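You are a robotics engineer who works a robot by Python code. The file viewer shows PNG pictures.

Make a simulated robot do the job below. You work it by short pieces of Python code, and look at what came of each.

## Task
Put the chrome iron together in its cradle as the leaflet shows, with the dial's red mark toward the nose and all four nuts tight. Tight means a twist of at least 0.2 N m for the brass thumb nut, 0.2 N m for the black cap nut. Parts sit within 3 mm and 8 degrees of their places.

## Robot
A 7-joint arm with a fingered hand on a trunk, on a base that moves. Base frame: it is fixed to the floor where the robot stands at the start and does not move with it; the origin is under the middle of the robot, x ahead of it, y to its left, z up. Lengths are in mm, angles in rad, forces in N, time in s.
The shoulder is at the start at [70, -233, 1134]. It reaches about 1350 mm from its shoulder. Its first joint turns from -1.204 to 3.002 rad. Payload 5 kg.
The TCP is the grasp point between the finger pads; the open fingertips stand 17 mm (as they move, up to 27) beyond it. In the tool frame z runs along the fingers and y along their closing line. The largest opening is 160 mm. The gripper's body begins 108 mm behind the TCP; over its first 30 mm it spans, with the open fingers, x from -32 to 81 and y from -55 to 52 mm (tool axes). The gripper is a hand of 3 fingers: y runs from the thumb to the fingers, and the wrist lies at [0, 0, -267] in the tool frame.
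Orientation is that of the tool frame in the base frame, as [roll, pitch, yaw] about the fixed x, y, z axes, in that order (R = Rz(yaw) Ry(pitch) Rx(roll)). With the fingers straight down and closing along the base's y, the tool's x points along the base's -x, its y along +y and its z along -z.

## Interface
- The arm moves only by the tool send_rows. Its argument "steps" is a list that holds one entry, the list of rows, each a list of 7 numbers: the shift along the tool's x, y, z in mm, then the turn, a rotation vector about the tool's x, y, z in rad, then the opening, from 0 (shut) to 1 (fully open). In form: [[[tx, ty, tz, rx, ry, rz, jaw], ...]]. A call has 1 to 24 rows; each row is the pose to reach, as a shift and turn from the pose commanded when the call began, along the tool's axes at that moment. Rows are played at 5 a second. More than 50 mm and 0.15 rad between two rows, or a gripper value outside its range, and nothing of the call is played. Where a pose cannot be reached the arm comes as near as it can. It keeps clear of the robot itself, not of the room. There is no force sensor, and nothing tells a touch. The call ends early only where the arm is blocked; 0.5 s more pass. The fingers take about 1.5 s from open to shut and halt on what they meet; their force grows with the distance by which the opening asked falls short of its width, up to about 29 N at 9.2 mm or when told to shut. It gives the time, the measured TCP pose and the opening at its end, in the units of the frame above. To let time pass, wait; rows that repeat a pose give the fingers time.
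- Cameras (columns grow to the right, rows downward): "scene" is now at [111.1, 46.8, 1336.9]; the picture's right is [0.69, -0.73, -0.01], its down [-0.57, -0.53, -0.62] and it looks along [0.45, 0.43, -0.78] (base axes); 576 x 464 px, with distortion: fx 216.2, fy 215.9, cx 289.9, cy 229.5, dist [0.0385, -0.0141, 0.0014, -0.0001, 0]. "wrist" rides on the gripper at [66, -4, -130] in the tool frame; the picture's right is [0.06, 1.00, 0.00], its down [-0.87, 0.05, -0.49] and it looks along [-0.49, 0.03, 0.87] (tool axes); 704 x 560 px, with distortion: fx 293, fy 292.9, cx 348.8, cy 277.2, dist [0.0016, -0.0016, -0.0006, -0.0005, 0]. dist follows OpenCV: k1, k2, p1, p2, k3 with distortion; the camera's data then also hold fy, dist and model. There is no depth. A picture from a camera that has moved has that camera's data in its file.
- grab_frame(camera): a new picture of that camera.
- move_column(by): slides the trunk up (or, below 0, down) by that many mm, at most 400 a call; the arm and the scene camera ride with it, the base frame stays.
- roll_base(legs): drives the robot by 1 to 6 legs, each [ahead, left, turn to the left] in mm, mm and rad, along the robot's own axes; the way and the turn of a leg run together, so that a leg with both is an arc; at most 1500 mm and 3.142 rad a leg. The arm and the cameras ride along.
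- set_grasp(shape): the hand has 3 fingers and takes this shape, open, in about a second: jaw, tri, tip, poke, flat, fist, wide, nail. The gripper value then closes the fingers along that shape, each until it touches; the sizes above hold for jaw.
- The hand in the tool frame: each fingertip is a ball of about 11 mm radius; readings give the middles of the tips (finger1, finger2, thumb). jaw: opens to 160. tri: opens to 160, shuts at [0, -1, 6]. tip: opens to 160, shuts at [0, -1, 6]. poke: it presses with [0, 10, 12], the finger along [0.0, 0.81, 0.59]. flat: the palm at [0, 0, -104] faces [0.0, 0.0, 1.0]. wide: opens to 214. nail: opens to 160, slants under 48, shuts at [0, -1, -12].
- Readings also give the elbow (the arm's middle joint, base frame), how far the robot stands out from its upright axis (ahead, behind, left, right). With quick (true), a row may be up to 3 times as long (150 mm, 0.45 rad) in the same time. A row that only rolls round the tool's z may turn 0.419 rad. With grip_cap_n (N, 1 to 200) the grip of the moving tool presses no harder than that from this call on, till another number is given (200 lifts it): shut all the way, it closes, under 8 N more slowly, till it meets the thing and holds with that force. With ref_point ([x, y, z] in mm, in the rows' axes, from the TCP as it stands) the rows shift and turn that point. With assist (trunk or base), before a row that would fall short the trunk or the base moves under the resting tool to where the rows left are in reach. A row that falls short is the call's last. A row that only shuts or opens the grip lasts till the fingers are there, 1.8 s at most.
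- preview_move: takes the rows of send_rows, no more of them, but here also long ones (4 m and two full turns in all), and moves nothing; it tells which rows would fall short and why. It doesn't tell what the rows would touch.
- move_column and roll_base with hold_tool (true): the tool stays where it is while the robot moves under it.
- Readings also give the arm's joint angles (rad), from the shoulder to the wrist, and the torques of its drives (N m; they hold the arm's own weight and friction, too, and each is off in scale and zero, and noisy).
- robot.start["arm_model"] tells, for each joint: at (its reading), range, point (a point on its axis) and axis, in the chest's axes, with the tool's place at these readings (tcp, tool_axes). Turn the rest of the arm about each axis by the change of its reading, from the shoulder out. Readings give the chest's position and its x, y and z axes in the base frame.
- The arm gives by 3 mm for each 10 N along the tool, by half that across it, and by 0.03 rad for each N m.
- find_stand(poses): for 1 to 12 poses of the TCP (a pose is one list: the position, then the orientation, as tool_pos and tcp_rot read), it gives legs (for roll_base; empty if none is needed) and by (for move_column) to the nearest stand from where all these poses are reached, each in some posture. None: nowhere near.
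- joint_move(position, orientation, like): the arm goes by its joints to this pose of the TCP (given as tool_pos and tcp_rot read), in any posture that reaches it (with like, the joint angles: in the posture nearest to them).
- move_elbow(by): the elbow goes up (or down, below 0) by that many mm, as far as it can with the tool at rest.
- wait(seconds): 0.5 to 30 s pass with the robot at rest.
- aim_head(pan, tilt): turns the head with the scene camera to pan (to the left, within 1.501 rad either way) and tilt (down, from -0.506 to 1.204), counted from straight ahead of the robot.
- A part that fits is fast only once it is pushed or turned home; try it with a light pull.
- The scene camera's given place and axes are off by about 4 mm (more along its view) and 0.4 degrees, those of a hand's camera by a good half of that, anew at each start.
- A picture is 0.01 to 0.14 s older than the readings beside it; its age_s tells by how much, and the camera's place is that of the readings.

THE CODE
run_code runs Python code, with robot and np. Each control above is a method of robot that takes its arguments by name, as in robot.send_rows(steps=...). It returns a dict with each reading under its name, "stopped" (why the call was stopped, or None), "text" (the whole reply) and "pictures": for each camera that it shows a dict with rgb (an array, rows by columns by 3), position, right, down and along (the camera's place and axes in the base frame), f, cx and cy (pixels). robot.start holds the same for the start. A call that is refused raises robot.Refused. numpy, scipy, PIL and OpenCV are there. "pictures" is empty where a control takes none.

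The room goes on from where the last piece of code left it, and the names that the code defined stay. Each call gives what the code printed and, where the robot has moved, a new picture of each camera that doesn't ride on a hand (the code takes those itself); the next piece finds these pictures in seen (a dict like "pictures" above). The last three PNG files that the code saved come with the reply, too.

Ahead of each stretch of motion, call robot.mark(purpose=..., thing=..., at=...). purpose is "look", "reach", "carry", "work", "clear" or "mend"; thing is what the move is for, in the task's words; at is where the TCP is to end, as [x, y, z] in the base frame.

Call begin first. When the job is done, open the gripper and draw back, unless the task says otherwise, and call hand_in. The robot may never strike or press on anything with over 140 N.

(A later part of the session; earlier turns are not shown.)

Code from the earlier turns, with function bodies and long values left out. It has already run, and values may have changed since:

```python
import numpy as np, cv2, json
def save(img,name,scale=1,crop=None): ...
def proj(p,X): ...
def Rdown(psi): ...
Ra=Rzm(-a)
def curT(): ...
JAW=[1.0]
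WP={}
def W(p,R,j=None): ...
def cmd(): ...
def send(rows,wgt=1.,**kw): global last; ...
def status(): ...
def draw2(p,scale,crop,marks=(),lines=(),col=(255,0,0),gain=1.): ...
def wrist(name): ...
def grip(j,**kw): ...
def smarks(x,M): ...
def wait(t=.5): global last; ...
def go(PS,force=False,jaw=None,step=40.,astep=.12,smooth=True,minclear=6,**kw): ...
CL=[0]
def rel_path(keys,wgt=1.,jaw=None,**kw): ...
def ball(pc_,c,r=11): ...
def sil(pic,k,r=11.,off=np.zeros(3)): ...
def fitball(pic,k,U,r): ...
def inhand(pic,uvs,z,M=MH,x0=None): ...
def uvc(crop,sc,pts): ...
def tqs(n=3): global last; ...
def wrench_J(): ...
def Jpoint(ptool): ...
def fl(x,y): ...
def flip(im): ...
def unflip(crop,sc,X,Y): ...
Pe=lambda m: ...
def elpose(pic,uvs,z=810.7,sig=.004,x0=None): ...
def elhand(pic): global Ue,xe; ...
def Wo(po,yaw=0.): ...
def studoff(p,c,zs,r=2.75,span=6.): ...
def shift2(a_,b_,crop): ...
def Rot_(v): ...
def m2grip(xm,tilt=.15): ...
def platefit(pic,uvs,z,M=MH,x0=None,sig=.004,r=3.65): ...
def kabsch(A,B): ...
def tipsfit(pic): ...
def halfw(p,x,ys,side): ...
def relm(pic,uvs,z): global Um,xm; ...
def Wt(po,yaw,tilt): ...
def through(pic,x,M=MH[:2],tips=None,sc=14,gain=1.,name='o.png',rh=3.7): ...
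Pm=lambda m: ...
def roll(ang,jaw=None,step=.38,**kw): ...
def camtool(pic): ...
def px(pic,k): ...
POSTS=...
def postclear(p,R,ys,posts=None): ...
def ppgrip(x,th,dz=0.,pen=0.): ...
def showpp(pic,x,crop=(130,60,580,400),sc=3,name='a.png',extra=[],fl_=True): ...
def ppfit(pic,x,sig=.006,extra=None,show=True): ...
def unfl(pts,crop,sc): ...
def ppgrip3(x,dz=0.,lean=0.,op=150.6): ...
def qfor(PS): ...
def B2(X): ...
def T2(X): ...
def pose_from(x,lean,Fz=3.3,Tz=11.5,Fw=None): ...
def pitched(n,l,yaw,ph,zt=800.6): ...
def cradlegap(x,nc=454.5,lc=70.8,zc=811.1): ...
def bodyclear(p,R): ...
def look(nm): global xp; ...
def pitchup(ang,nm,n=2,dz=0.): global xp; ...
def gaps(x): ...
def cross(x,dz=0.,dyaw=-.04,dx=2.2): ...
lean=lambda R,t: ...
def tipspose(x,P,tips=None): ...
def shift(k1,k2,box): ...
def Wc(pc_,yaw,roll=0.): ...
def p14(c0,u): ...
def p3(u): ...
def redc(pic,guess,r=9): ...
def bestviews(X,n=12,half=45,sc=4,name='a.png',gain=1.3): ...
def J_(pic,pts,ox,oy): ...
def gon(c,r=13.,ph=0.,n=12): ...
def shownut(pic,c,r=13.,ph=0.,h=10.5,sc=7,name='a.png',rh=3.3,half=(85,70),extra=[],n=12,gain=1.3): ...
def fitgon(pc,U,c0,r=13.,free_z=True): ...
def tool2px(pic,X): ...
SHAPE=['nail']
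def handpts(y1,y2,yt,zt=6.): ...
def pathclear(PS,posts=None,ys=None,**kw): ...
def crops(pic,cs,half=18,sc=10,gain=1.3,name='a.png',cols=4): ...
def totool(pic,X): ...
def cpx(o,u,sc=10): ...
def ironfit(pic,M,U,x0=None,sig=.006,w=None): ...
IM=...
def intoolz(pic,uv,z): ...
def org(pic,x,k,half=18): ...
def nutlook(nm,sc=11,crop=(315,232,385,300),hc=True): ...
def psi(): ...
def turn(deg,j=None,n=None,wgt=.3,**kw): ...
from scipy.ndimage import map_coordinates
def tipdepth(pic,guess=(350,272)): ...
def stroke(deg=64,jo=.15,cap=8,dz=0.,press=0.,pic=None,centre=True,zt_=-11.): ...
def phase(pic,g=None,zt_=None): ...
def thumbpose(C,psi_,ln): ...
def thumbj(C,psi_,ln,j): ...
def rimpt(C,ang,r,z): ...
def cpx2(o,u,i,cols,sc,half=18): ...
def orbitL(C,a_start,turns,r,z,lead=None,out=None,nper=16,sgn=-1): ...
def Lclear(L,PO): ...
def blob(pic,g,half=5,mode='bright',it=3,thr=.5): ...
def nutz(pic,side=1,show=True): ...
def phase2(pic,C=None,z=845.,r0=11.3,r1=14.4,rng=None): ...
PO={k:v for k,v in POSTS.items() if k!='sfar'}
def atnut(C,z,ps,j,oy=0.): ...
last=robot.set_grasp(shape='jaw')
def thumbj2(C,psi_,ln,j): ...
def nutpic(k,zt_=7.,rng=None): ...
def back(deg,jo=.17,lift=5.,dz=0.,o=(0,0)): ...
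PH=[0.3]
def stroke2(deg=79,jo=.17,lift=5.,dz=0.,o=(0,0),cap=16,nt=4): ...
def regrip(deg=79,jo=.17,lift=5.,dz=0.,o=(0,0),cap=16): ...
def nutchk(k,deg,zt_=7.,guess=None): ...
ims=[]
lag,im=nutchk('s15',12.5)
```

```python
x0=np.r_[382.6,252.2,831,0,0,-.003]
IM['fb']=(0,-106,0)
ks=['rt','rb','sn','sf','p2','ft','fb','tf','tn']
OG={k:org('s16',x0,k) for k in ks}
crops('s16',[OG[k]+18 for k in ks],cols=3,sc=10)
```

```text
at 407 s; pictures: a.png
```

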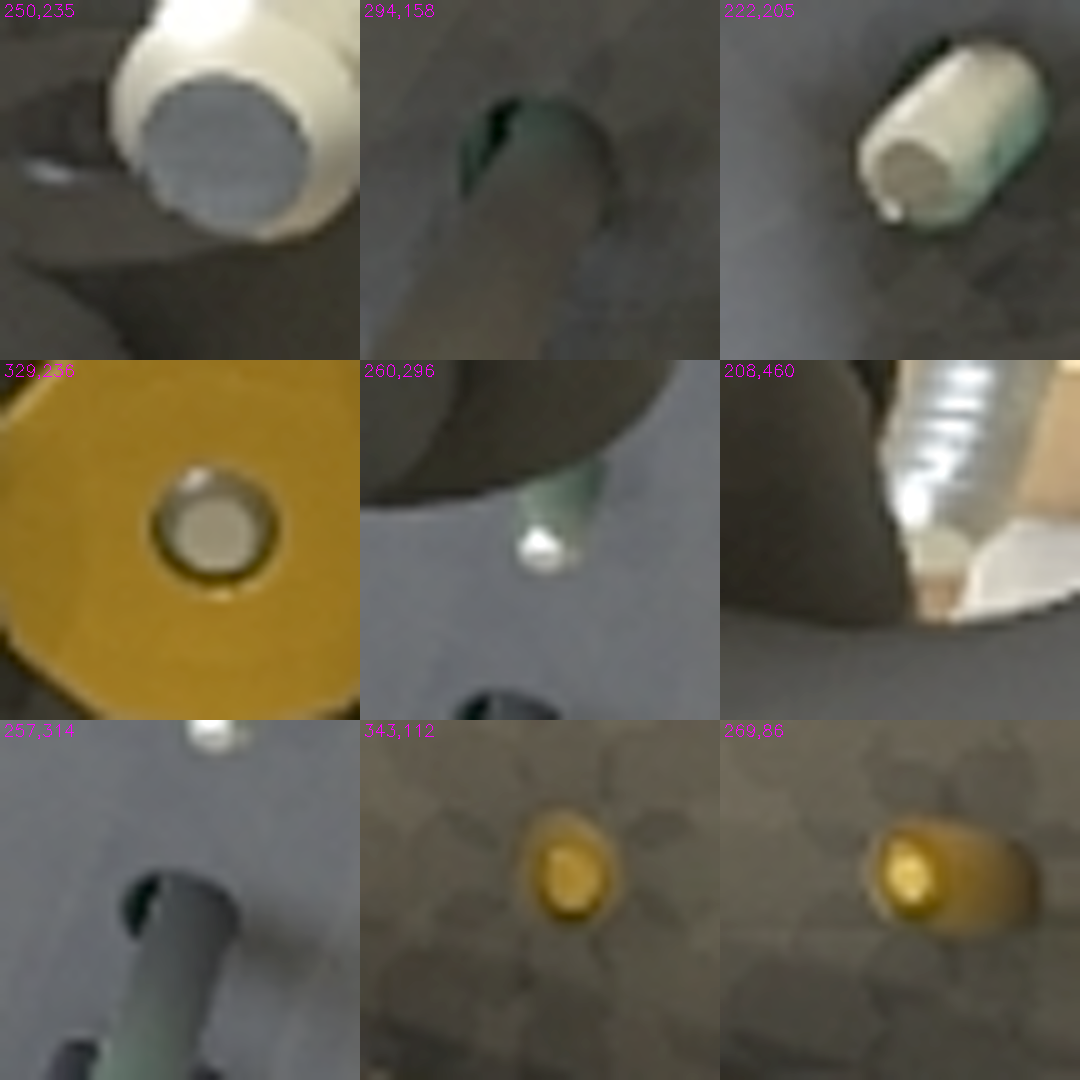

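```python
UU={'rt':(224,156),'rb':(538,170),'sn':(912,175),'sf':(215,534),'p2':(546,548),'ft':(942,549),'fb':(180,914),'tf':(571,876),'tn':(911,874)}
U=[cpx2(OG[k],UU[k],i,3,10) for i,k in enumerate(ks)]
x=ironfit('s16',[IM[k] for k in ks],U,w=[.5,.4,1,1,.7,.7,.4,.3,.3])
P=WP['s16'];print('tcp',T2(P['tp']))
for k in('sf','sfb'):print(k,(smarks(x,[IM[k]])[0]-P['tp'])@P['tR'])
```

```text
s16 iron [383.077 253.185 831.435  -0.003   0.006   0.001] res [[0.6, 0.2], [1.5, -0.5], [0.1, 0.5], [-0.9, -0.6], [1.4, -1.0], [-0.9, 0.8], [1.6, -1.4], [-0.9, 0.6], [0.8, 1.2]]
tcp [410.614 222.06  851.8  ]
sf [1.077 0.854 7.44 ]
sfb [ 1.139  0.807 20.44 ]
at 407 s; pictures: none, as the robot has not moved
```

```python
def nutfull(k,zt_=8.5,show=True):
    if k not in WP: wrist(k)
    pc=camtool(k);P=WP[k];im=P['rgb'].astype(float);Y=im[...,0]-im[...,2];g=tool2px(k,np.array([0.5,1.5,zt_]));C=T2(P['tp']+P['tR']@intoolz(k,g,zt_))
    for it in range(3):
        out=[]
        for t in np.radians(np.arange(0,360,2.)):
            rr=np.arange(10.,16,.05) if it==0 else np.arange(11.6,14.,.05);uv=proj(pc,B2(np.c_[C[0]+rr*np.cos(t),C[1]+rr*np.sin(t),np.full(len(rr),C[2])]));v_=map_coordinates(Y,[uv[:,1],uv[:,0]],order=3)
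            g_=-np.gradient(v_);i=g_.argmax();w=np.clip(g_-g_[i]*.6,0,None);out.append((t,(w*rr).sum()/w.sum(),g_[i]))
        t,r,s=np.array(out).T;A=np.c_[np.ones(len(t)),np.cos(t),np.sin(t),np.cos(12*t),np.sin(12*t)];w=np.clip(s/np.median(s),0,1)**2
        for _ in range(6):
            co=np.linalg.lstsq(A*w[:,None],r*w,rcond=None)[0];e=r-A@co;w=np.clip(s/np.median(s),0,1)**2/np.sqrt(1+(e/.15)**2)
        C=C+[co[1],co[2],0]
    g=proj(pc,B2(C));u=np.round(g).astype(int);s_=im[u[1]-8:u[1]+9,u[0]-8:u[0]+9];yy,xx=np.mgrid[-8:9,-8:9];b=s_[...,2];bb=b[np.hypot(xx,yy-1)<2.5].mean();wb=np.clip((b/bb-.65)/.2,0,1)*(np.hypot(xx,yy-1)<5.2);tp=u+[(wb*xx).sum()/wb.sum(),(wb*yy).sum()/wb.sum()]
    ph=np.degrees(np.arctan2(co[4],co[3]))/12%30
    print(k,'phase %.1f amp %.2f r %.2f'%(ph,np.hypot(co[3],co[4]),co[0]),'in tool',((B2(C)-P['tp'])@P['tR']).round(1),'tip off',(tp-g).round(2))
    return ph,draw2(WP[k],6,(u[0]-40,u[1]-38,u[0]+40,u[1]+34),gain=1.5)
for k in('o8','o11','s16'):p0_,im0=nutfull(k)
a_=np.radians(20)
send([[.8,0,1.2,0,0,0,.15],[.8,0,1.2,0,0,0,0.],[.8,0,1.2,0,0,.02,0.],[.8,0,1.2,0,0,a_*.5,0.],[.8,0,1.2,0,0,a_,0.]],wgt=.1,grip_cap_n=15);status();print(last['fingertips'])
wrist('s17')
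grip(.19,grip_cap_n=200);status()
p1_,im1=nutfull('s18')
save(np.hstack([im0,draw2(WP['s17'],6,(310,215,390,287),gain=1.5),im1]),'a.png')
```

```text
o8 phase 27.2 amp 0.15 r 12.85 in tool [-0.9  2.1  8.5] tip off [-0.21 -0.54]
o11 phase 22.1 amp 0.16 r 12.76 in tool [-2.1  2.1  8.5] tip off [-0.15 -0.47]
s16 phase 19.6 amp 0.14 r 12.72 in tool [0.7 1.4 8.5] tip off [-0.1   0.49]
t 408.9 tcp [409.7 221.7 851. ] z [-0.003 -0.002 -1.   ] y [ 0.993 -0.12  -0.003] meas-cmd [-1.1 -0.5  0.7] [0.7 4.5 2.8] open 19.1 
   q [2.618, 0.218, -1.854, 1.822, -1.271, 0.976, 2.382] tq [32.49, 5.69, 11.11, -12.59, 0.41, -0.97, 0.0] clear 71 
[[15.6, 15.4, 5.3], [-15.4, 15.2, 3.8], [0.5, -19.4, 3.3]]
opening 30.0 tips [[14.4, 24.5, 6.2], [-14.4, 24.6, 5.5], [0.3, -26.3, 4.1]]
t 410.2 tcp [410.8 222.6 850.3] z [-0.005 -0.001 -1.   ] y [ 0.993 -0.12  -0.005] meas-cmd [-0.   0.3 -0. ] [0.8 5.1 2. ] open 30.0 
   q [2.618, 0.216, -1.852, 1.819, -1.272, 0.977, 2.384] tq [33.79, 6.62, 11.67, -12.41, 0.15, -0.23, -0.13] clear 70 
s18 phase 4.6 amp 0.15 r 12.77 in tool [-0.8  1.3  8.5] tip off [0.07 0.68]
at 410 s; pictures: scene, a.png
```

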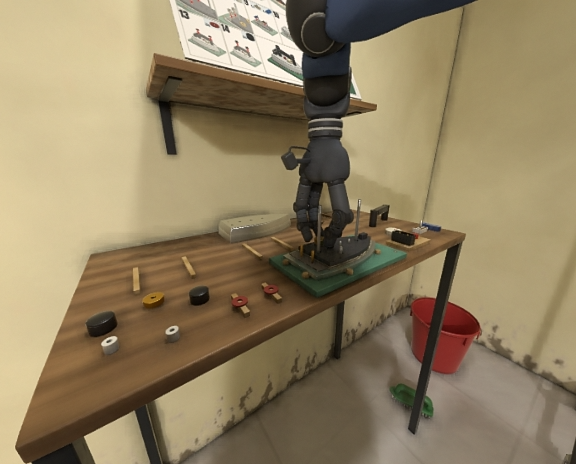

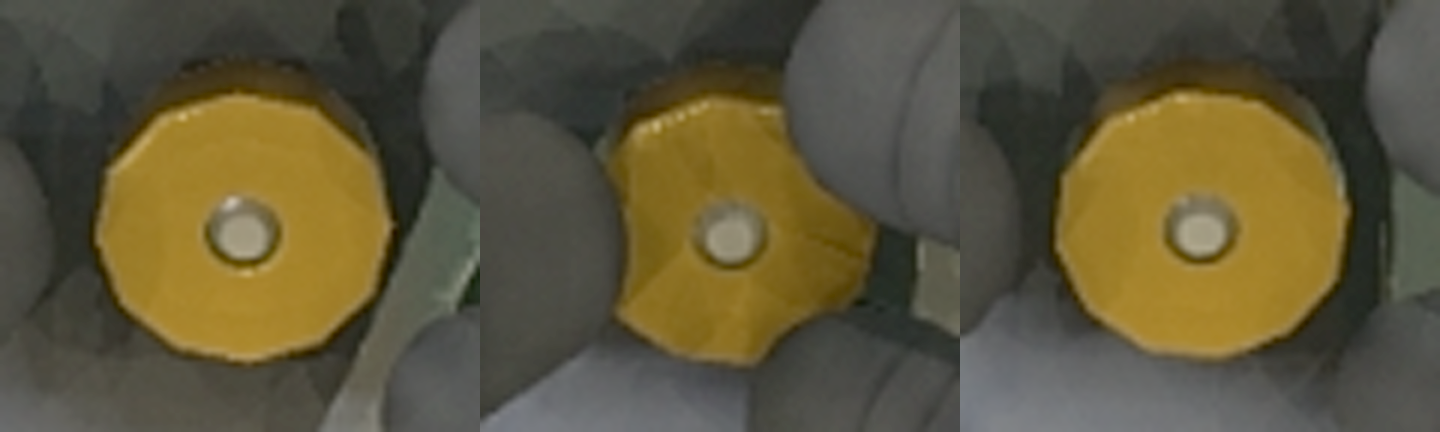

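```python
for k in ['n%d'%i for i in range(7,33)]:
    P=WP[k];print(k,T2(P['tp']).round(1),P['tips'].tolist())
save(np.hstack([draw2(WP[k],6,(295,220,405,320),gain=1.6) for k in('n9','n10')]),'a.png')
h=WP['h32'];u=np.round(proj(h,B2([409,221,850]))).astype(int);save(draw2(h,12,(u[0]-40,u[1]-40,u[0]+40,u[1]+25),gain=1.6),'b.png')
```

```text
n7 [431.3 383.4 827.7] [[14.9, 27.0, -12.3], [-14.7, 27.3, -13.5], [-0.4, -33.1, -8.4]]
n8 [434.  380.8 804.6] [[15.3, 26.8, -12.3], [-15.7, 26.8, -12.5], [-0.1, -29.6, -13.1]]
n9 [433.5 380.9 800.8] [[15.3, 26.8, -12.3], [-15.0, 28.2, -12.3], [-0.1, -29.6, -13.1]]
n10 [433.9 380.6 800.9] [[14.3, 17.4, -11.2], [-15.4, 14.9, -11.9], [0.3, -21.0, -13.7]]
n11 [435.1 381.6 827.2] [[15.2, 16.1, -10.8], [-15.4, 14.9, -11.9], [0.5, -21.2, -13.3]]
n12 [409.4 221.2 855.1] [[15.2, 16.1, -10.8], [-15.4, 14.9, -11.9], [0.5, -21.2, -13.3]]
n13 [409.4 223.3 847.5] [[15.1, 15.9, -12.5], [-15.4, 14.9, -11.9], [-0.5, -20.2, -13.6]]
n14 [409.5 222.5 839.4] [[14.8, 15.1, -12.1], [-15.4, 14.9, -11.9], [-0.1, -20.7, -13.5]]
n15 [409.5 222.6 838.9] [[14.8, 15.1, -12.1], [-15.4, 14.9, -11.9], [-0.1, -20.7, -13.5]]
n16 [410.2 222.9 838. ] [[14.8, 15.1, -12.1], [-15.4, 14.9, -11.9], [0.0, -21.1, -14.2]]
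n17 [410.2 223.  837.9] [[14.8, 15.1, -12.1], [-15.4, 14.9, -11.9], [-0.6, -20.1, -14.2]]
n18 [408.9 224.3 836.9] [[14.3, 21.6, -12.3], [-15.2, 22.2, -11.9], [0.3, -23.9, -12.6]]
n19 [409.1 224.8 838. ] [[14.5, 15.9, -12.0], [-15.4, 16.6, -11.3], [-0.5, -20.9, -14.6]]
n20 [408.  221.1 836.8] [[15.0, 21.7, -12.6], [-14.3, 23.4, -12.2], [0.4, -24.4, -13.4]]
n21 [410.7 224.3 838.3] [[14.7, 13.7, -11.0], [-14.8, 16.9, -10.7], [0.5, -20.8, -14.3]]
n22 [408.4 223.1 837.5] [[15.1, 21.9, -11.0], [-15.3, 21.9, -11.2], [0.5, -23.6, -13.3]]
n23 [409.9 221.1 837.2] [[15.4, 22.1, -12.0], [-15.3, 21.9, -12.6], [0.2, -23.3, -13.0]]
n24 [409.5 222.  837.8] [[15.4, 16.5, -12.3], [-15.2, 15.4, -11.9], [0.4, -20.1, -13.9]]
n25 [410.6 219.3 838.2] [[15.5, 21.8, -11.9], [-15.2, 22.7, -12.7], [0.4, -24.4, -14.0]]
n26 [410.1 220.9 836.8] [[15.6, 17.1, -12.3], [-14.5, 17.2, -12.3], [-0.8, -20.9, -13.4]]
n27 [408.9 221.3 838.3] [[15.4, 15.8, -12.7], [-14.8, 16.3, -12.1], [-0.2, -20.2, -13.8]]
n28 [408.9 221.5 838.1] [[15.4, 15.8, -12.7], [-14.8, 16.3, -12.1], [-0.2, -20.2, -13.8]]
n29 [408.9 221.6 837.9] [[15.4, 15.8, -12.7], [-14.8, 16.3, -12.1], [-0.2, -20.2, -13.8]]
n30 [409.  221.8 838.5] [[15.4, 15.8, -12.7], [-14.8, 16.3, -12.1], [0.5, -19.3, -14.2]]
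n31 [409.3 221.5 839.7] [[15.4, 15.8, -12.7], [-14.8, 16.3, -12.1], [0.5, -19.3, -14.2]]
n32 [409.3 221.5 839.7] [[15.4, 15.8, -12.7], [-14.8, 16.3, -12.1], [0.5, -19.3, -14.2]]
at 410 s; pictures: a.png, b.png
```

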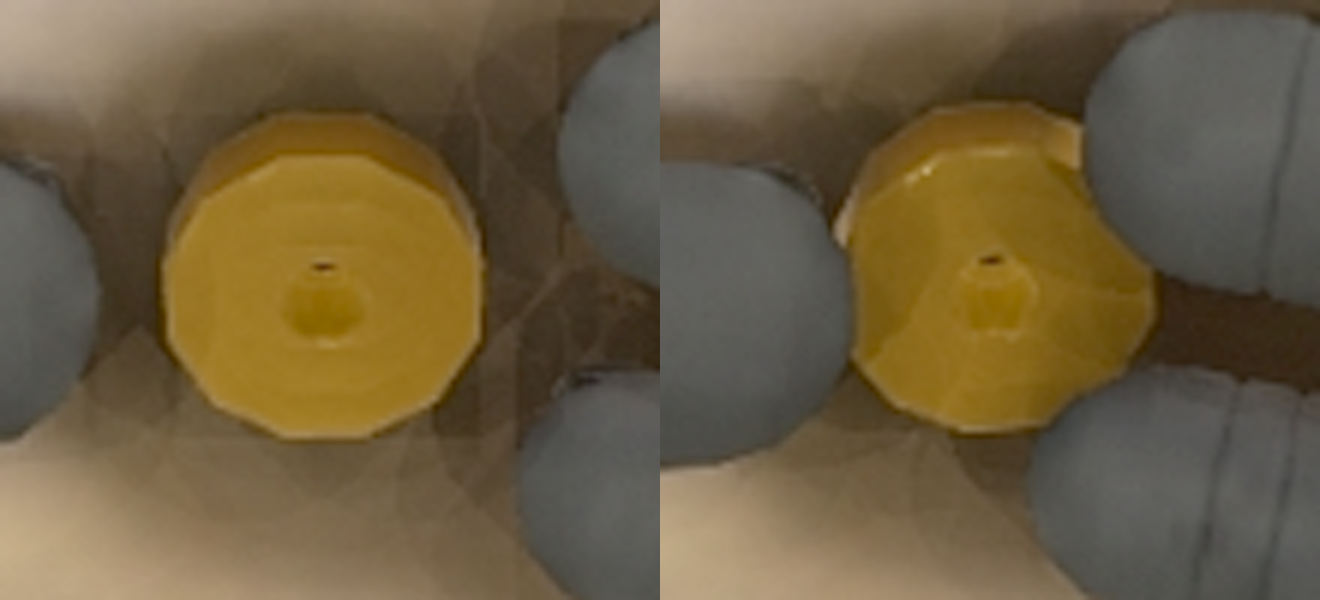

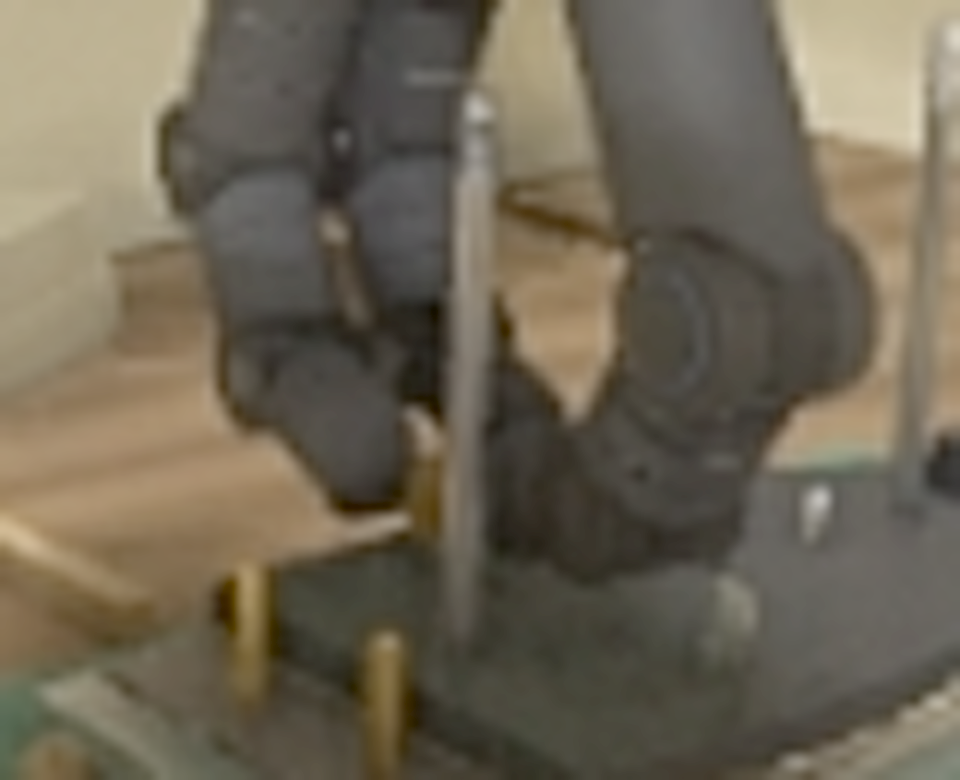

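```python
P=WP['s18'];NF4=T2(P['tp']+P['tR']@np.array([-.8,1.3,8.5]));print(NF4)
NF4=np.array([411.3,221.8])
robot.mark(purpose='reach',thing='first brass thumb nut',at=B2([411,221.5,836.5]).tolist())
rel_path([((0,0,8),),((0,0,19),)],wgt=.5)
last=robot.set_grasp(shape='nail');JAW[0]=1.;SHAPE[0]='nail'
PS=[atnut(NF4,868,0,.45,1.),atnut(NF4,864,12,.16,1.),atnut(NF4,850,40,.16,1.),atnut(NF4,841,53,.16,1.),atnut(NF4,836.5,54,.16,1.)]
L=pathclear(PS,PO,step=10.,astep=.14)
```

```text
[411.982 221.659 841.796]
t 411.5 tcp [411.1 222.1 869.6] z [ 0.    -0.004 -1.   ] y [ 0.993 -0.121  0.001] meas-cmd [ 0.2 -0.2  0.2] [-1.6  0.2  1. ] open 30.9 
   q [2.662, 0.208, -1.888, 1.799, -1.25, 1.014, 2.367] tq [34.01, 9.22, 11.32, -13.51, -0.14, 0.16, -0.08] clear 71 
{'rear': (16.3, 0, 11), 'front': (5.0, 47, 11), 'snear': (6.5, 36, 3), 'tfar': (16.1, 3, 11), 'pin1': (1.2, 38, 11), 'pin2': (7.1, 41, 11), 'nut': (1.4, 36, 11)}
rows 12 err 0.0 clear min 72 end 75 q end [ 2.71  0.2  -2.    1.87 -1.02  1.01  1.44] | every row is in reach
at 412 s; pictures: scene
```

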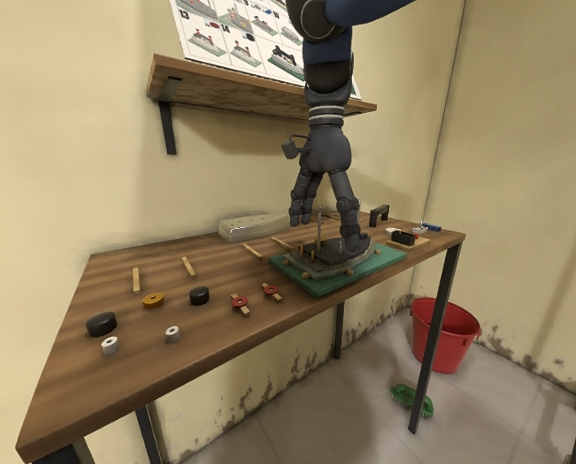

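```python
grip(.16,grip_cap_n=200)
go([atnut(NF4,852,36,.16,1.),atnut(NF4,842,52,.16,1.),atnut(NF4,837.,54,.16,1.)],step=12.,astep=.14)
p0_,im0=nutfull('s19',zt_=-6.);print(last['fingertips'])
save(im0,'a.png')
```

```text
opening 25.8 tips [[14.7, 22.0, -12.6], [-14.4, 22.2, -11.8], [0.3, -25.0, -13.2]]
rows 9 err 0.0 clear min 72 end 75 q end [ 2.71  0.2  -2.    1.87 -1.02  1.01  1.43] | every row is in reach
t 417.5 tcp [411.1 218.9 835.9] z [ 0.002  0.002 -1.   ] y [0.585 0.811 0.003] meas-cmd [ 0.3 -2.2 -0.7] [ 0.7 -2.6  2.7] open 25.7 
   q [2.717, 0.195, -2.007, 1.869, -1.021, 1.014, 1.428] tq [32.07, 8.67, 10.15, -14.22, -0.02, -0.08, -0.01] clear 73 
s19 phase 5.1 amp 0.15 r 12.82 in tool [-0.8  3.  -6. ] tip off [0.11 0.67]
[[15.1, 23.4, -12.1], [-15.4, 23.6, -12.0], [0.3, -25.0, -12.5]]
at 418 s; pictures: scene, a.png
```

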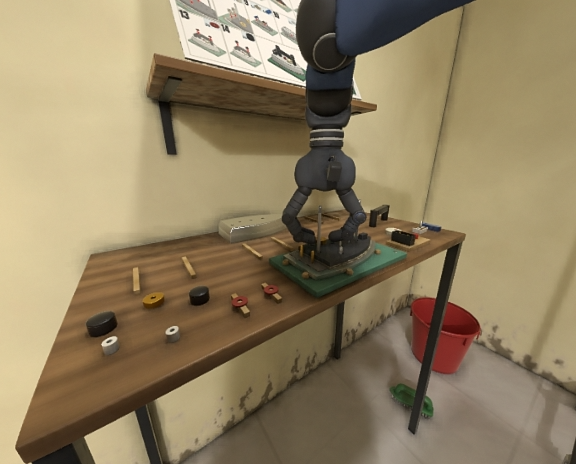

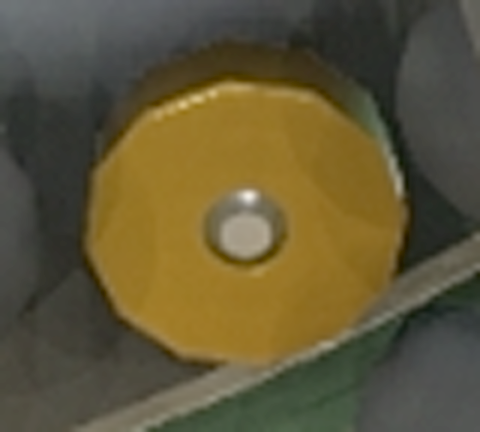

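```python
robot.mark(purpose='work',thing='first brass thumb nut',at=B2([411,221.5,836.5]).tolist())
def nstroke(back_,fwd,o=(0,0,0),jo=.15,cap=20,opn=True,slow=False):
    b=np.radians(back_);f=np.radians(fwd);rows=[];o=list(o)
    if b>.15:
        n=int(np.ceil((b-.1)/.4))
        for u in np.linspace(0,b-.1,n+1)[1:]: rows.append([0,0,0,0,0,-u,jo])
    rows+=[o+[0,0,-b,jo],o+[0,0,-b,0.]]
    us=[.03,.24,.52,.8,1] if not slow else [.02,.13,.28,.44,.6,.76,.9,1]
    rows+=[o+[0,0,-b+f*u,0.] for u in us]
    if opn: rows+=[o+[0,0,-b+f,0.],o+[0,0,-b+f,jo]]
    send([list(map(float,r)) for r in rows],wgt=.3,grip_cap_n=cap)
PH=[5.1];ims=[];cnt=[20]
def nchk(zt_=-6.):
    k='s%d'%cnt[0];cnt[0]+=1;ph,im=nutfull(k,zt_=zt_);d=(PH[-1]-ph+4)%30-4;PH.append(ph);print('    turned %.1f mod 30'%d,'psi %.1f'%psi(),'z %.1f'%T2(curT()[0])[2],last['joint torques'][4:],last['fingertips'],last['stopped'] or '');ims.append(im);return d
nstroke(2,71,o=(-.6,1.4,0));nchk()
for i in range(2):
    nstroke(72,72);d=nchk()
    if d<3:break
save(np.hstack(ims),'a.png')
```

```text
s20 phase 7.3 amp 0.15 r 12.82 in tool [-1.  -0.8 -6. ] tip off [0.03 0.71]
    turned -2.2 mod 30 psi -15.1 z 836.6 [-0.04, -0.28, -0.13] [[14.8, 21.6, -12.2], [-15.4, 23.6, -12.0], [0.3, -25.0, -12.5]] 
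s21 phase 3.5 amp 0.16 r 12.77 in tool [-0.2 -0.3 -6. ] tip off [0.09 0.15]
    turned 3.8 mod 30 psi -14.9 z 836.2 [-0.06, -0.16, -0.09] [[15.1, 21.9, -10.8], [-15.5, 23.0, -11.5], [0.3, -25.0, -12.5]] 
s22 phase 24.4 amp 0.14 r 12.79 in tool [-1.2 -0.  -6. ] tip off [-0.25  0.1 ]
    turned 9.1 mod 30 psi -15.2 z 836.1 [-0.02, 0.08, -0.14] [[15.6, 22.5, -11.4], [-14.8, 23.4, -12.0], [-0.1, -24.0, -13.6]]
at 429 s; pictures: scene, a.png
```

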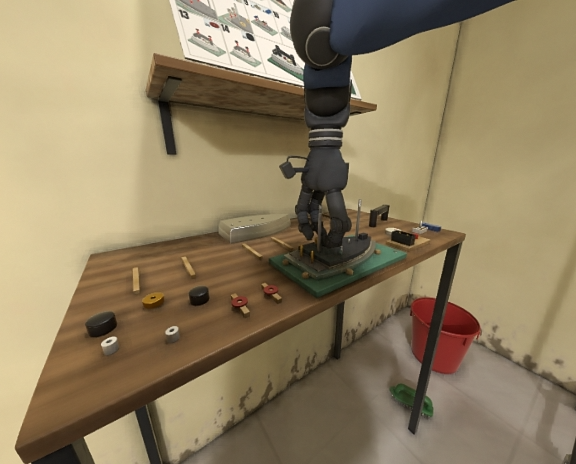

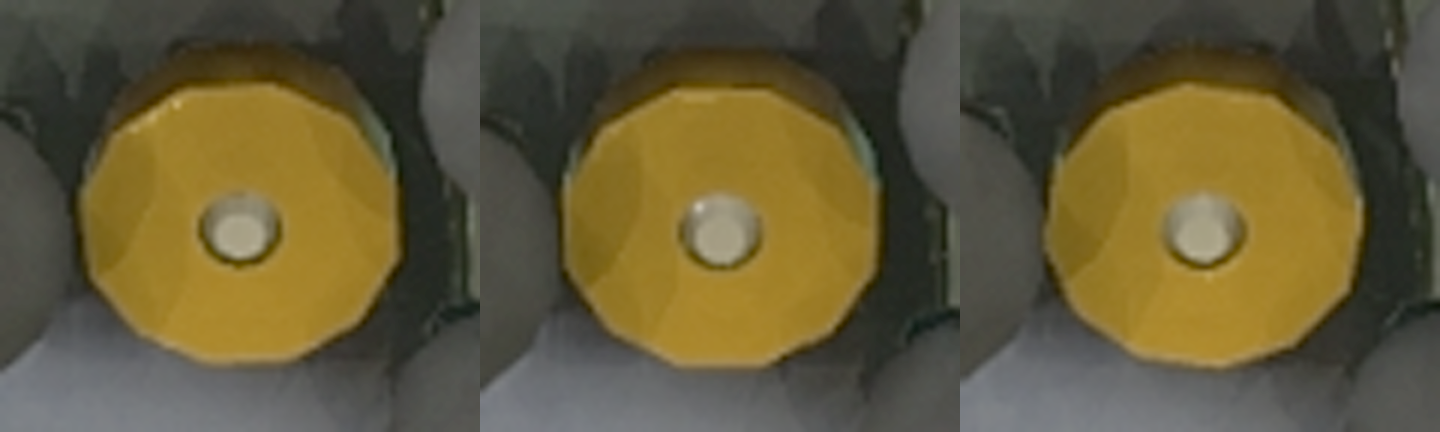

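```python
def nphase(k,zt_=-6.):
    wrist(k);pc=camtool(k);P=WP[k];im=P['rgb'].astype(float);Y=im[...,0]-im[...,2];g=tool2px(k,np.array([0,1,zt_]));ps=psi()
    # hole centre: the only non-yellow patch inside the nut
    for it in range(4):
        u=np.round(g).astype(int);s_=im[u[1]-11:u[1]+12,u[0]-11:u[0]+12];yy,xx=np.mgrid[-11:12,-11:12];sat=(s_[...,0]-s_[...,2])/(s_[...,0]+1);br=s_[...,0];rr=np.hypot(xx-(g-u)[0],yy-(g-u)[1])
        ring=(rr>8.5)&(rr<10.5);w=np.maximum(np.clip((np.median(sat[ring])*.8-sat)/.12,0,1),np.clip((np.median(br[ring])*.75-br)/15,0,1))*(rr<(10 if it<2 else 8.5));g=u+[(w*xx).sum()/w.sum(),(w*yy).sum()/w.sum()]
    c_=intoolz(k,g,zt_);C=T2(P['tp']+P['tR']@c_);ph=phase2(k,C,rng=ps+np.r_[np.arange(72,135,2.),np.arange(228,290,2.)])
    return (ph[0]-ps)%30,c_,ph[1],draw2(WP[k],5,(u[0]-36,u[1]-36,u[0]+36,u[1]+32),gain=1.5)
def tq():return np.array(last['joint torques'][4:])
def nstroke2(deg=72,o=(0,0,0),jo=.15,cap=20,zt_=-6.,back_=None,slow=False,first=True):
    b=np.radians(deg if back_ is None else back_);f=np.radians(deg);rows=[];o=list(o)
    if JAW[0]<jo: rows.append([0,0,0,0,0,0,jo])
    if b>.15:
        n=int(np.ceil((b-.1)/.4))
        for u in np.linspace(0,b-.1,n+1)[1:]: rows.append([0,0,0,0,0,-u,jo])
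    rows+=[o+[0,0,-b,jo],o+[0,0,-b,0.]]
    send([list(map(float,r)) for r in rows],wgt=.3,grip_cap_n=cap)
    k='s%d'%cnt[0];cnt[0]+=1;A=nphase(k+'a',zt_);tA=last['fingertips']
    us=[.2,.48,.78,1] if not slow else [.1,.25,.42,.59,.76,.9,1]
    send([[0,0,0,0,0,float(f*u),0.] for u in us],wgt=.2)
    B=nphase(k+'b',zt_);lag=(B[0]-A[0]+5)%30-5
    print(k,'t',last['clock'],'slip %.1f'%lag,'amp',A[2],B[2],'nut',A[1][:2].round(1),B[1][:2].round(1),'psi %.1f z %.1f'%(psi(),T2(curT()[0])[2]),'tq',tq(),'tips',[t[1] for t in tA],[t[1] for t in last['fingertips']],last['stopped'] or '')
    ims.append(np.vstack([A[3],B[3]]));return lag
ims=[]
for i in range(4):
    lag=nstroke2(71,o=(-.3,-.5,0) if i==0 else (0,0,0))
    if abs(lag)>4.5:break
save(np.hstack(ims),'a.png')
```

```text
code257:8: RuntimeWarning: invalid value encountered in scalar divide
  g_=-np.gradient(v_);i=g_.argmax();w=np.clip(g_-g_[i]*.6,0,None);out.append((t,(w*rr).sum()/w.sum(),g_[i]))
Traceback (most recent call last):
  File "code287", line 26, in <module>
    lag=nstroke2(71,o=(-.3,-.5,0) if i==0 else (0,0,0))
  File "code287", line 21, in nstroke2
    B=nphase(k+'b',zt_);lag=(B[0]-A[0]+5)%30-5
  File "code287", line 7, in nphase
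    c_=intoolz(k,g,zt_);C=T2(P['tp']+P['tR']@c_);ph=phase2(k,C,rng=ps+np.r_[np.arange(72,135,2.),np.arange(228,290,2.)])
                                                    ~~~~~~^^^^^^^^^^^^^^^^^^^^^^^^^^^^^^^^^^^^^^^^^^^^^^^^^^^^^^^^^^^^^^
  File "code257", line 11, in phase2
    co=np.linalg.lstsq(A*w[:,None],r*w,rcond=None)[0];e=r-A@co;w=np.clip(s/np.median(s),0,1)**2/np.sqrt(1+(e/.15)**2)
       ~~~~~~~~~~~~~~~^^^^^^^^^^^^^^^^^^^^^^^^^^^^
numpy.linalg.LinAlgError: SVD did not converge in Linear Least Squares
at 433 s; pictures: scene
```

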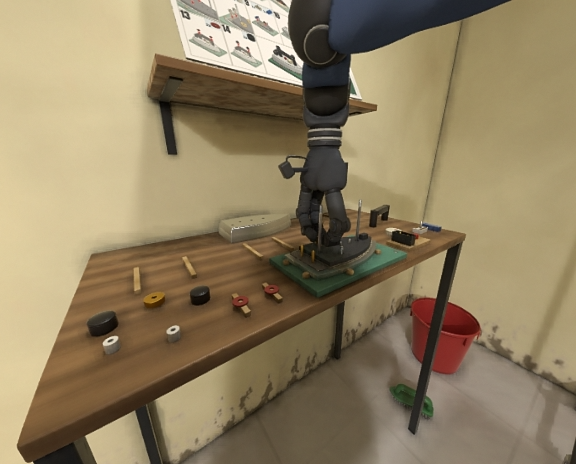

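```python
status();print(WP['s23a']['tips'].tolist(),last['fingertips'])
save(np.hstack([draw2(WP[k],7,(300,220,400,315),gain=1.5) for k in('s23a','s23b')]),'a.png')
```

```text
t 432.6 tcp [412.1 225.1 836.8] z [ 0.001 -0.004 -1.   ] y [ 0.968 -0.25   0.002] meas-cmd [0.6 3.5 0.2] [-4.9 -1.   7.8] open 8.1 
   q [2.601, 0.223, -1.847, 1.848, -1.246, 0.949, 2.553] tq [31.06, 12.02, 4.66, -14.43, -2.5, -3.21, 0.32] clear 72 
[[15.1, 13.9, -11.1], [-14.6, 14.6, -10.5], [-0.5, -20.6, -13.3]] [[15.1, 3.5, -15.7], [-14.1, 18.9, -10.4], [0.2, -18.8, -14.3]]
at 433 s; pictures: a.png
```

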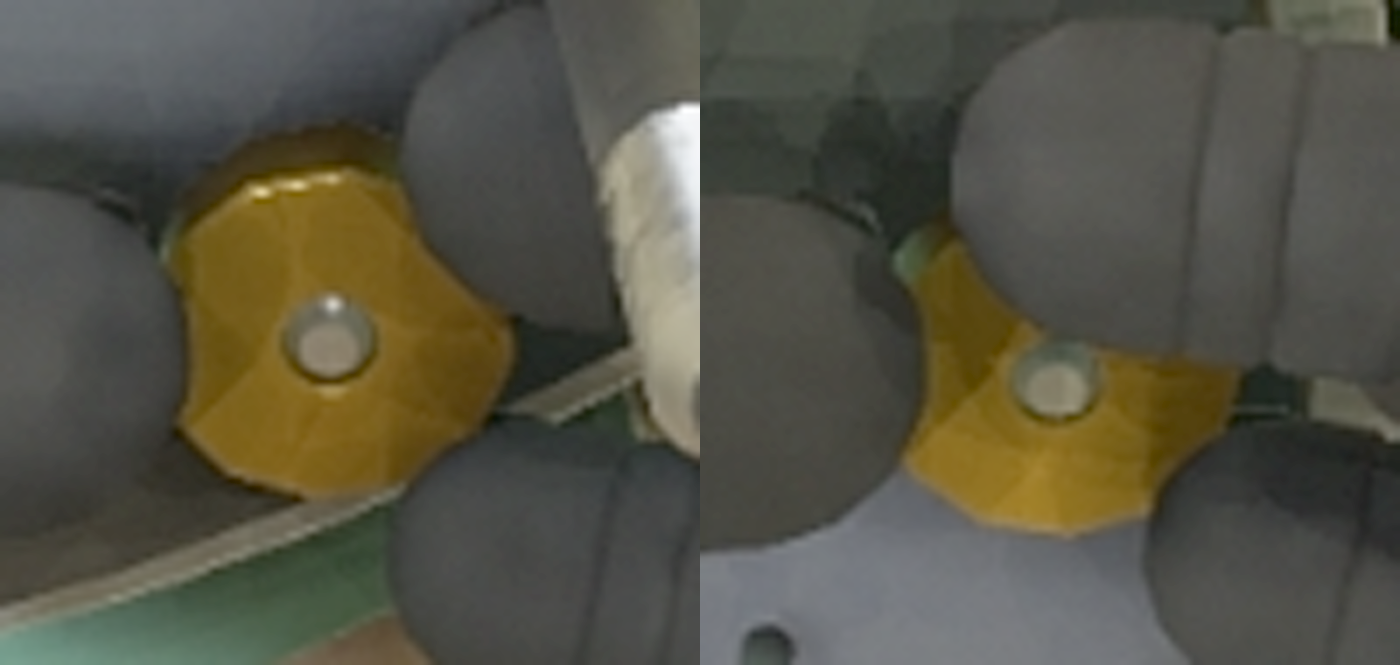

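```python
for i in range(3): wait(.5)
status()
print(robot.start['text'][:1500])
```

```text
433.1 opening 8.1 tips [[15.1, 3.5, -15.7], [-14.1, 18.9, -10.4], [0.2, -18.8, -14.3]] tq [30.48, 11.11, 5.24, -14.04, -2.62, -3.33, 0.13] [412.1 225.1 836.9]
433.6 opening 8.1 tips [[15.1, 3.5, -15.7], [-14.1, 18.9, -10.4], [0.2, -18.8, -14.3]] tq [32.03, 12.02, 5.23, -14.74, -2.57, -3.27, 0.17] [412.1 225.1 836.8]
434.1 opening 8.1 tips [[15.1, 3.5, -15.7], [-14.1, 18.9, -10.4], [0.2, -18.8, -14.3]] tq [30.95, 11.89, 5.34, -14.42, -2.46, -3.49, 0.15] [412.1 225.1 836.9]
t 434.1 tcp [412.1 225.1 836.9] z [-0.    -0.003 -1.   ] y [ 0.968 -0.25   0.001] meas-cmd [0.6 3.5 0.3] [-3.7 -0.3  7.8] open 8.1 
   q [2.601, 0.223, -1.847, 1.847, -1.246, 0.951, 2.552] tq [30.95, 11.89, 5.34, -14.42, -2.46, -3.49, 0.15] clear 71 
clock: 0.0
tool_pos: [788.0, -385.5, 1173.1]
tcp_rot: [3.138, 0.004, -3.141]
opening: 159.9
shape: jaw
fingertips: [[14.6, 90.4, 6.5], [-14.8, 90.2, 6.4], [0.2, -92.0, 4.7]]
joint angles: [-0.595, 2.56, 0.719, 1.499, -1.463, 0.77, 0.611]
joint torques: [44.34, 17.82, 15.9, -10.28, -0.05, 0.04, -0.12]
elbow: [364.9, -517.0, 1520.3]
trunk travel left (down, up): [-524.0, 416.0]
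robot x, y, heading: [0.5, 2.6, 0.001]
stands out: [849.0, 280.0, 280.0, 629.0]
chest position: [3.8, -5.1, 1133.5]
chest axes: [[1.0, 0.0, -0.0041], [0.0, 1.0, 0.0042], [0.0041, -0.0042, 1.0]]
head pan, tilt: [0.756, 0.901]
at 434 s; pictures: scene
```

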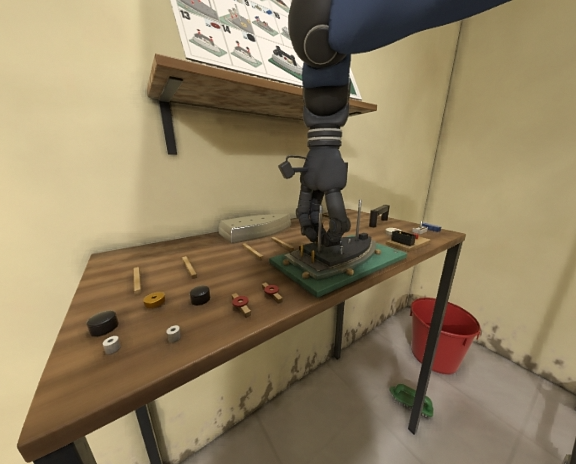

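```python
def tqn(n=3):
    return np.mean([tq()]+[np.array(robot.grab_frame(camera='wrist').get('joint torques',tq())[-3:]) for i in range(n-1)],0).round(2)
b=np.radians(38);o=[-2.,-.6,1.3]
send([[0,0,0,0,0,0,.18],[0,0,0,0,0,-b*.42,.18],[0,0,0,0,0,-b*.85,.18],o+[0,0,-b,.18]],wgt=.5,grip_cap_n=200)
p0_,im0=nutfull('s24',zt_=-6.);print(tq())
grip(0);status();wrist('s25');ims=[draw2(WP['s25'],5,(305,220,395,315),gain=1.5)]
for i in range(3):
    turn(12,n=1,wgt=.05);print(last['fingertips']);wrist('s26_%d'%i);ims.append(draw2(WP['s26_%d'%i],5,(305,220,395,315),gain=1.5))
    if tq()[2]>.4:break
save(np.hstack(ims),'a.png');print(list(robot.grab_frame(camera='wrist').keys()))
```

```text
s24 phase 24.1 amp 0.16 r 12.91 in tool [-0.   2.4 -6. ] tip off [0.11 0.39]
[-0.06 -0.25 -0.06]
opening 12.0 tips [[14.8, 17.1, -12.0], [-14.8, 14.1, -10.9], [0.7, -19.3, -14.3]]
t 437.8 tcp [411.2 219.4 835.3] z [ 0.004 -0.002 -1.   ] y [0.921 0.389 0.003] meas-cmd [ 0.6 -0.3  0. ] [-1.7 -3.1 -2.9] open 12.0 
   q [2.656, 0.216, -1.925, 1.859, -1.141, 0.977, 1.93] tq [33.37, 9.54, 11.58, -11.48, -0.52, 0.18, -0.09] clear 74 
t 438.4 tcp [409.9 221.  835.2] z [ 0.006  0.001 -1.   ] y [0.98  0.2   0.007] meas-cmd [-0.7  1.3 -0.1] [ 1.4 -6.   8.5] open 9.6 
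   q [2.641, 0.223, -1.902, 1.857, -1.168, 0.97, 2.121] tq [32.89, 9.07, 6.9, -11.83, -1.97, -1.04, 0.36] clear 76 
psi 11.5
[[13.6, 16.4, -11.1], [-15.6, 15.9, -10.7], [-0.3, -19.3, -12.8]]
t 439.0 tcp [409.5 223.1 836.5] z [ 0.007  0.003 -1.   ] y [ 1.    -0.004  0.007] meas-cmd [-1.   3.5  1.2] [ 3.1 -6.2 12.9] open 10.2 
   q [2.625, 0.227, -1.881, 1.857, -1.192, 0.962, 2.323] tq [31.25, 8.45, 5.32, -12.76, -1.87, -2.16, 0.41] clear 76 
psi -0.2
[[14.8, 14.5, -10.5], [-14.8, 17.2, -10.3], [-0.4, -18.9, -14.9]]
['stopped', 'text', 'taken', 'pictures']
at 439 s; pictures: scene, a.png
```

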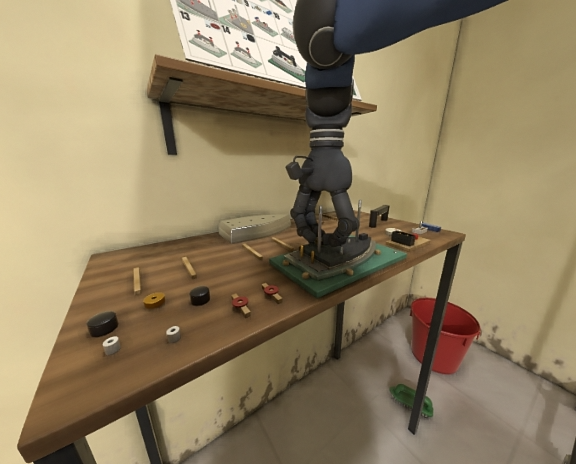

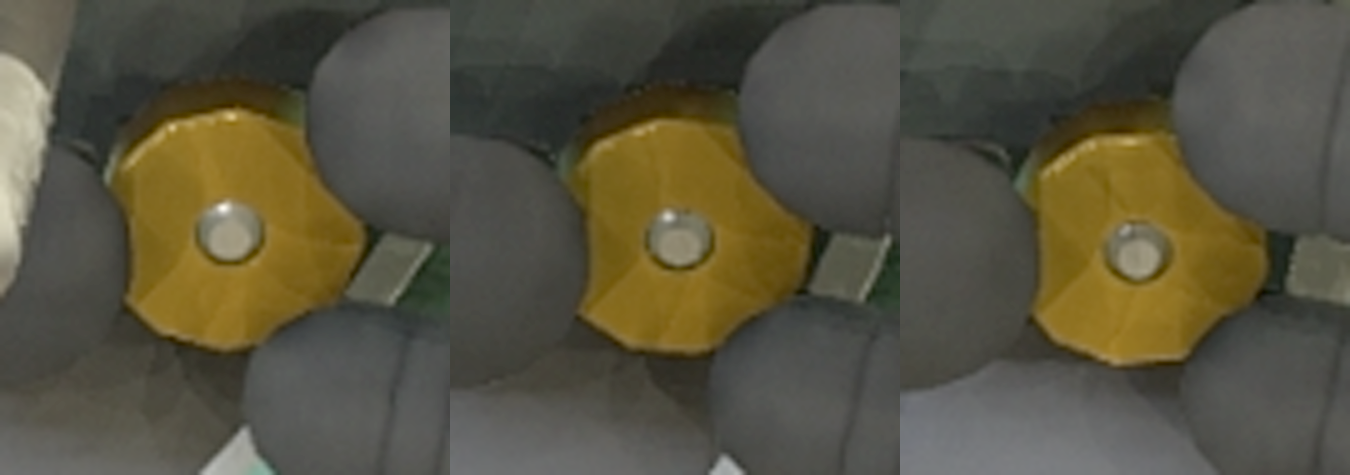

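```python
robot.mark(purpose='clear',thing='first brass thumb nut',at=B2([425,235,935]).tolist())
grip(.21);p0_,im0=nutfull('s27',zt_=-6.);save(im0,'a.png')
TB2={'cap1':(409,460,815,13.5),'cap2':(415,567,815,13.5),'bead1':(371,557,814,7),'bead2':(350,503,814,7)}
for i,n_ in enumerate(range(483,568,8)): TB2['st%d'%i]=(n_,535,807.7,5);TB2['su%d'%i]=(n_,455,807.7,5)
N2=np.array([434.9,516.3])
for ps in range(130,215,10):
    o=postclear(np.r_[N2,800.8],Rdown(np.radians(ps)),(28,28,29),TB2);print(ps,{k:v[0] for k,v in o.items() if v[0]<8})
POSTS['sfar']=(411.5,221.8,844,13)
for ps in range(115,215,6):
    o=postclear(np.r_[355.5,222,836.5],Rdown(np.radians(ps)),(23,23,24),{k:v for k,v in POSTS.items() if k!='snear'});print(ps,{k:v[0] for k,v in o.items() if v[0]<8},bodyclear(np.r_[355.5,222,836.5],Rdown(np.radians(ps))))
```

```text
opening 36.0 tips [[14.1, 26.9, -12.4], [-15.8, 27.8, -11.3], [1.0, -33.9, -13.0]]
s27 phase 23.5 amp 0.16 r 12.64 in tool [ 1.6  0.5 -6. ] tip off [-0.14  0.14]
130 {'cap2': -9.3, 'bead1': 4.1}
140 {'cap2': -8.9, 'bead1': 5.7}
150 {'cap2': -4.9}
160 {'cap2': 1.4, 'bead1': 4.3}
170 {'cap2': 7.6, 'bead1': 5.2}
180 {'st0': 5.4, 'st1': 6.7}
190 {'st0': 1.0, 'st1': 2.4, 'st2': 5.2}
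200 {'cap1': 4.4, 'st0': -0.7, 'st1': 1.4, 'st2': 4.7}
210 {'cap1': -2.4, 'st0': 0.3, 'st1': 3.4, 'st2': 7.9}
115 {'front': -1.1, 'pin1': 4.6, 'pin2': 7.4} [35.1, 23.5]
121 {'front': 2.4, 'pin1': 2.6, 'pin2': 7.5} [36.7, 23.6]
127 {'front': 7.5, 'pin1': 1.3} [33.0, 24.0]
133 {'pin1': 0.6} [30.2, 23.9]
139 {'pin1': 0.7} [28.7, 24.2]
145 {'pin1': 1.4} [28.9, 23.9]
151 {'sfar': 6.0, 'pin1': 2.9} [30.6, 23.9]
157 {'sfar': 3.1, 'pin1': 5.0} [33.7, 23.5]
163 {'sfar': 1.0, 'pin1': 7.4} [37.8, 23.3]
169 {'sfar': -0.2} [35.5, 23.2]
175 {'sfar': -0.7} [32.8, 23.2]
181 {'sfar': -0.7} [30.5, 23.3]
187 {'sfar': -0.5} [30.2, 23.4]
193 {'rear': 5.7, 'sfar': 0.2} [30.3, 23.9]
199 {'rear': 1.5, 'sfar': 1.8} [30.2, 25.1]
205 {'rear': -2.7, 'sfar': 4.2} [30.3, 26.7]
211 {'rear': -6.8, 'sfar': 7.3} [30.2, 25.0]
at 441 s; pictures: scene, a.png
```

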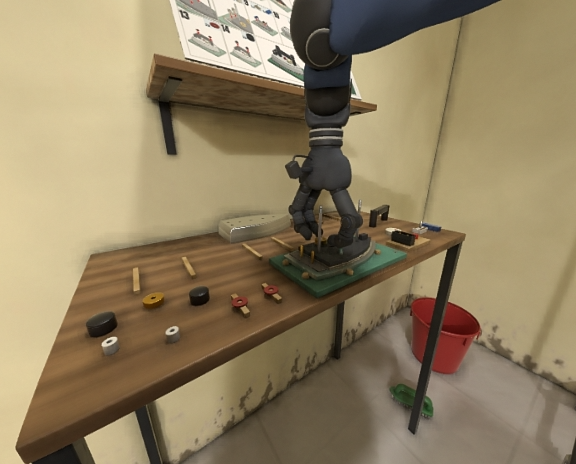

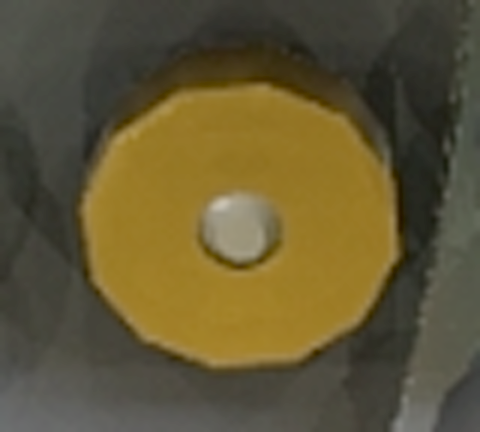

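```python
p,R=curT();p=T2(p);R=Ra.T@R
robot.mark(purpose='reach',thing='second brass thumb nut',at=B2([434.9,516.3,801]).tolist())
PS=[W(p+[0,0,20],R,.21),W([418,222,900],R,.21),W([430,240,945],Rdown(np.radians(8)),.21),W([436,330,950],Rdown(np.radians(70)),.21),W([436,440,915],Rdown(np.radians(135)),.21),W([435,505,860],Rdown(np.radians(172)),.21),W([434.9,516.3,826],Rdown(np.radians(175)),.21)]
PO=dict(POSTS);PO.pop('sfar');PO.update(TB2)
L=pathclear(PS,PO,step=35.,astep=.14)
if CL[0]>8:
    go(PS,step=35.,astep=.14)
    p0_,im0=nutfull('t1',zt_=T2(curT()[0])[2]-811.3);save(WP['t1']['rgb'],'a.png',1.5)
```

```text
{'rear': (15.5, 38, 1), 'snear': (19.1, 39, 0), 'pin1': (24.9, 36, 0), 'cap1': (27.6, 0, 25), 'cap2': (20.3, 18, 25), 'bead1': (26.2, 23, 25), 'bead2': (29.6, 5, 25), 'st0': (27.1, 37, 25), 'st1': (29.3, 39, 25)}
rows 26 err 0.0 clear min 41 end 71 q end [ 2.94 -0.05 -1.86  1.91 -0.38  1.09  0.11] | every row is in reach
rows 26 err 0.0 clear min 41 end 71 q end [ 2.94 -0.05 -1.86  1.91 -0.38  1.09  0.11] | every row is in reach
t 447.0 tcp [436.5 516.  823.7] z [ 0.008 -0.002 -1.   ] y [-0.996  0.092 -0.009] meas-cmd [ 1.1 -0.7  0.5] [-2.1 -0.5 -4.8] open 34.5 
   q [2.744, -0.038, -1.632, 1.89, -0.848, 1.018, -0.084] tq [22.02, 21.21, 9.88, -13.89, 0.01, -0.16, -0.24] clear 73 
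t1 phase 9.3 amp 0.15 r 12.77 in tool [-0.6  2.2 12.4] tip off [ 0.06 -1.34]
at 447 s; pictures: scene, a.png
```

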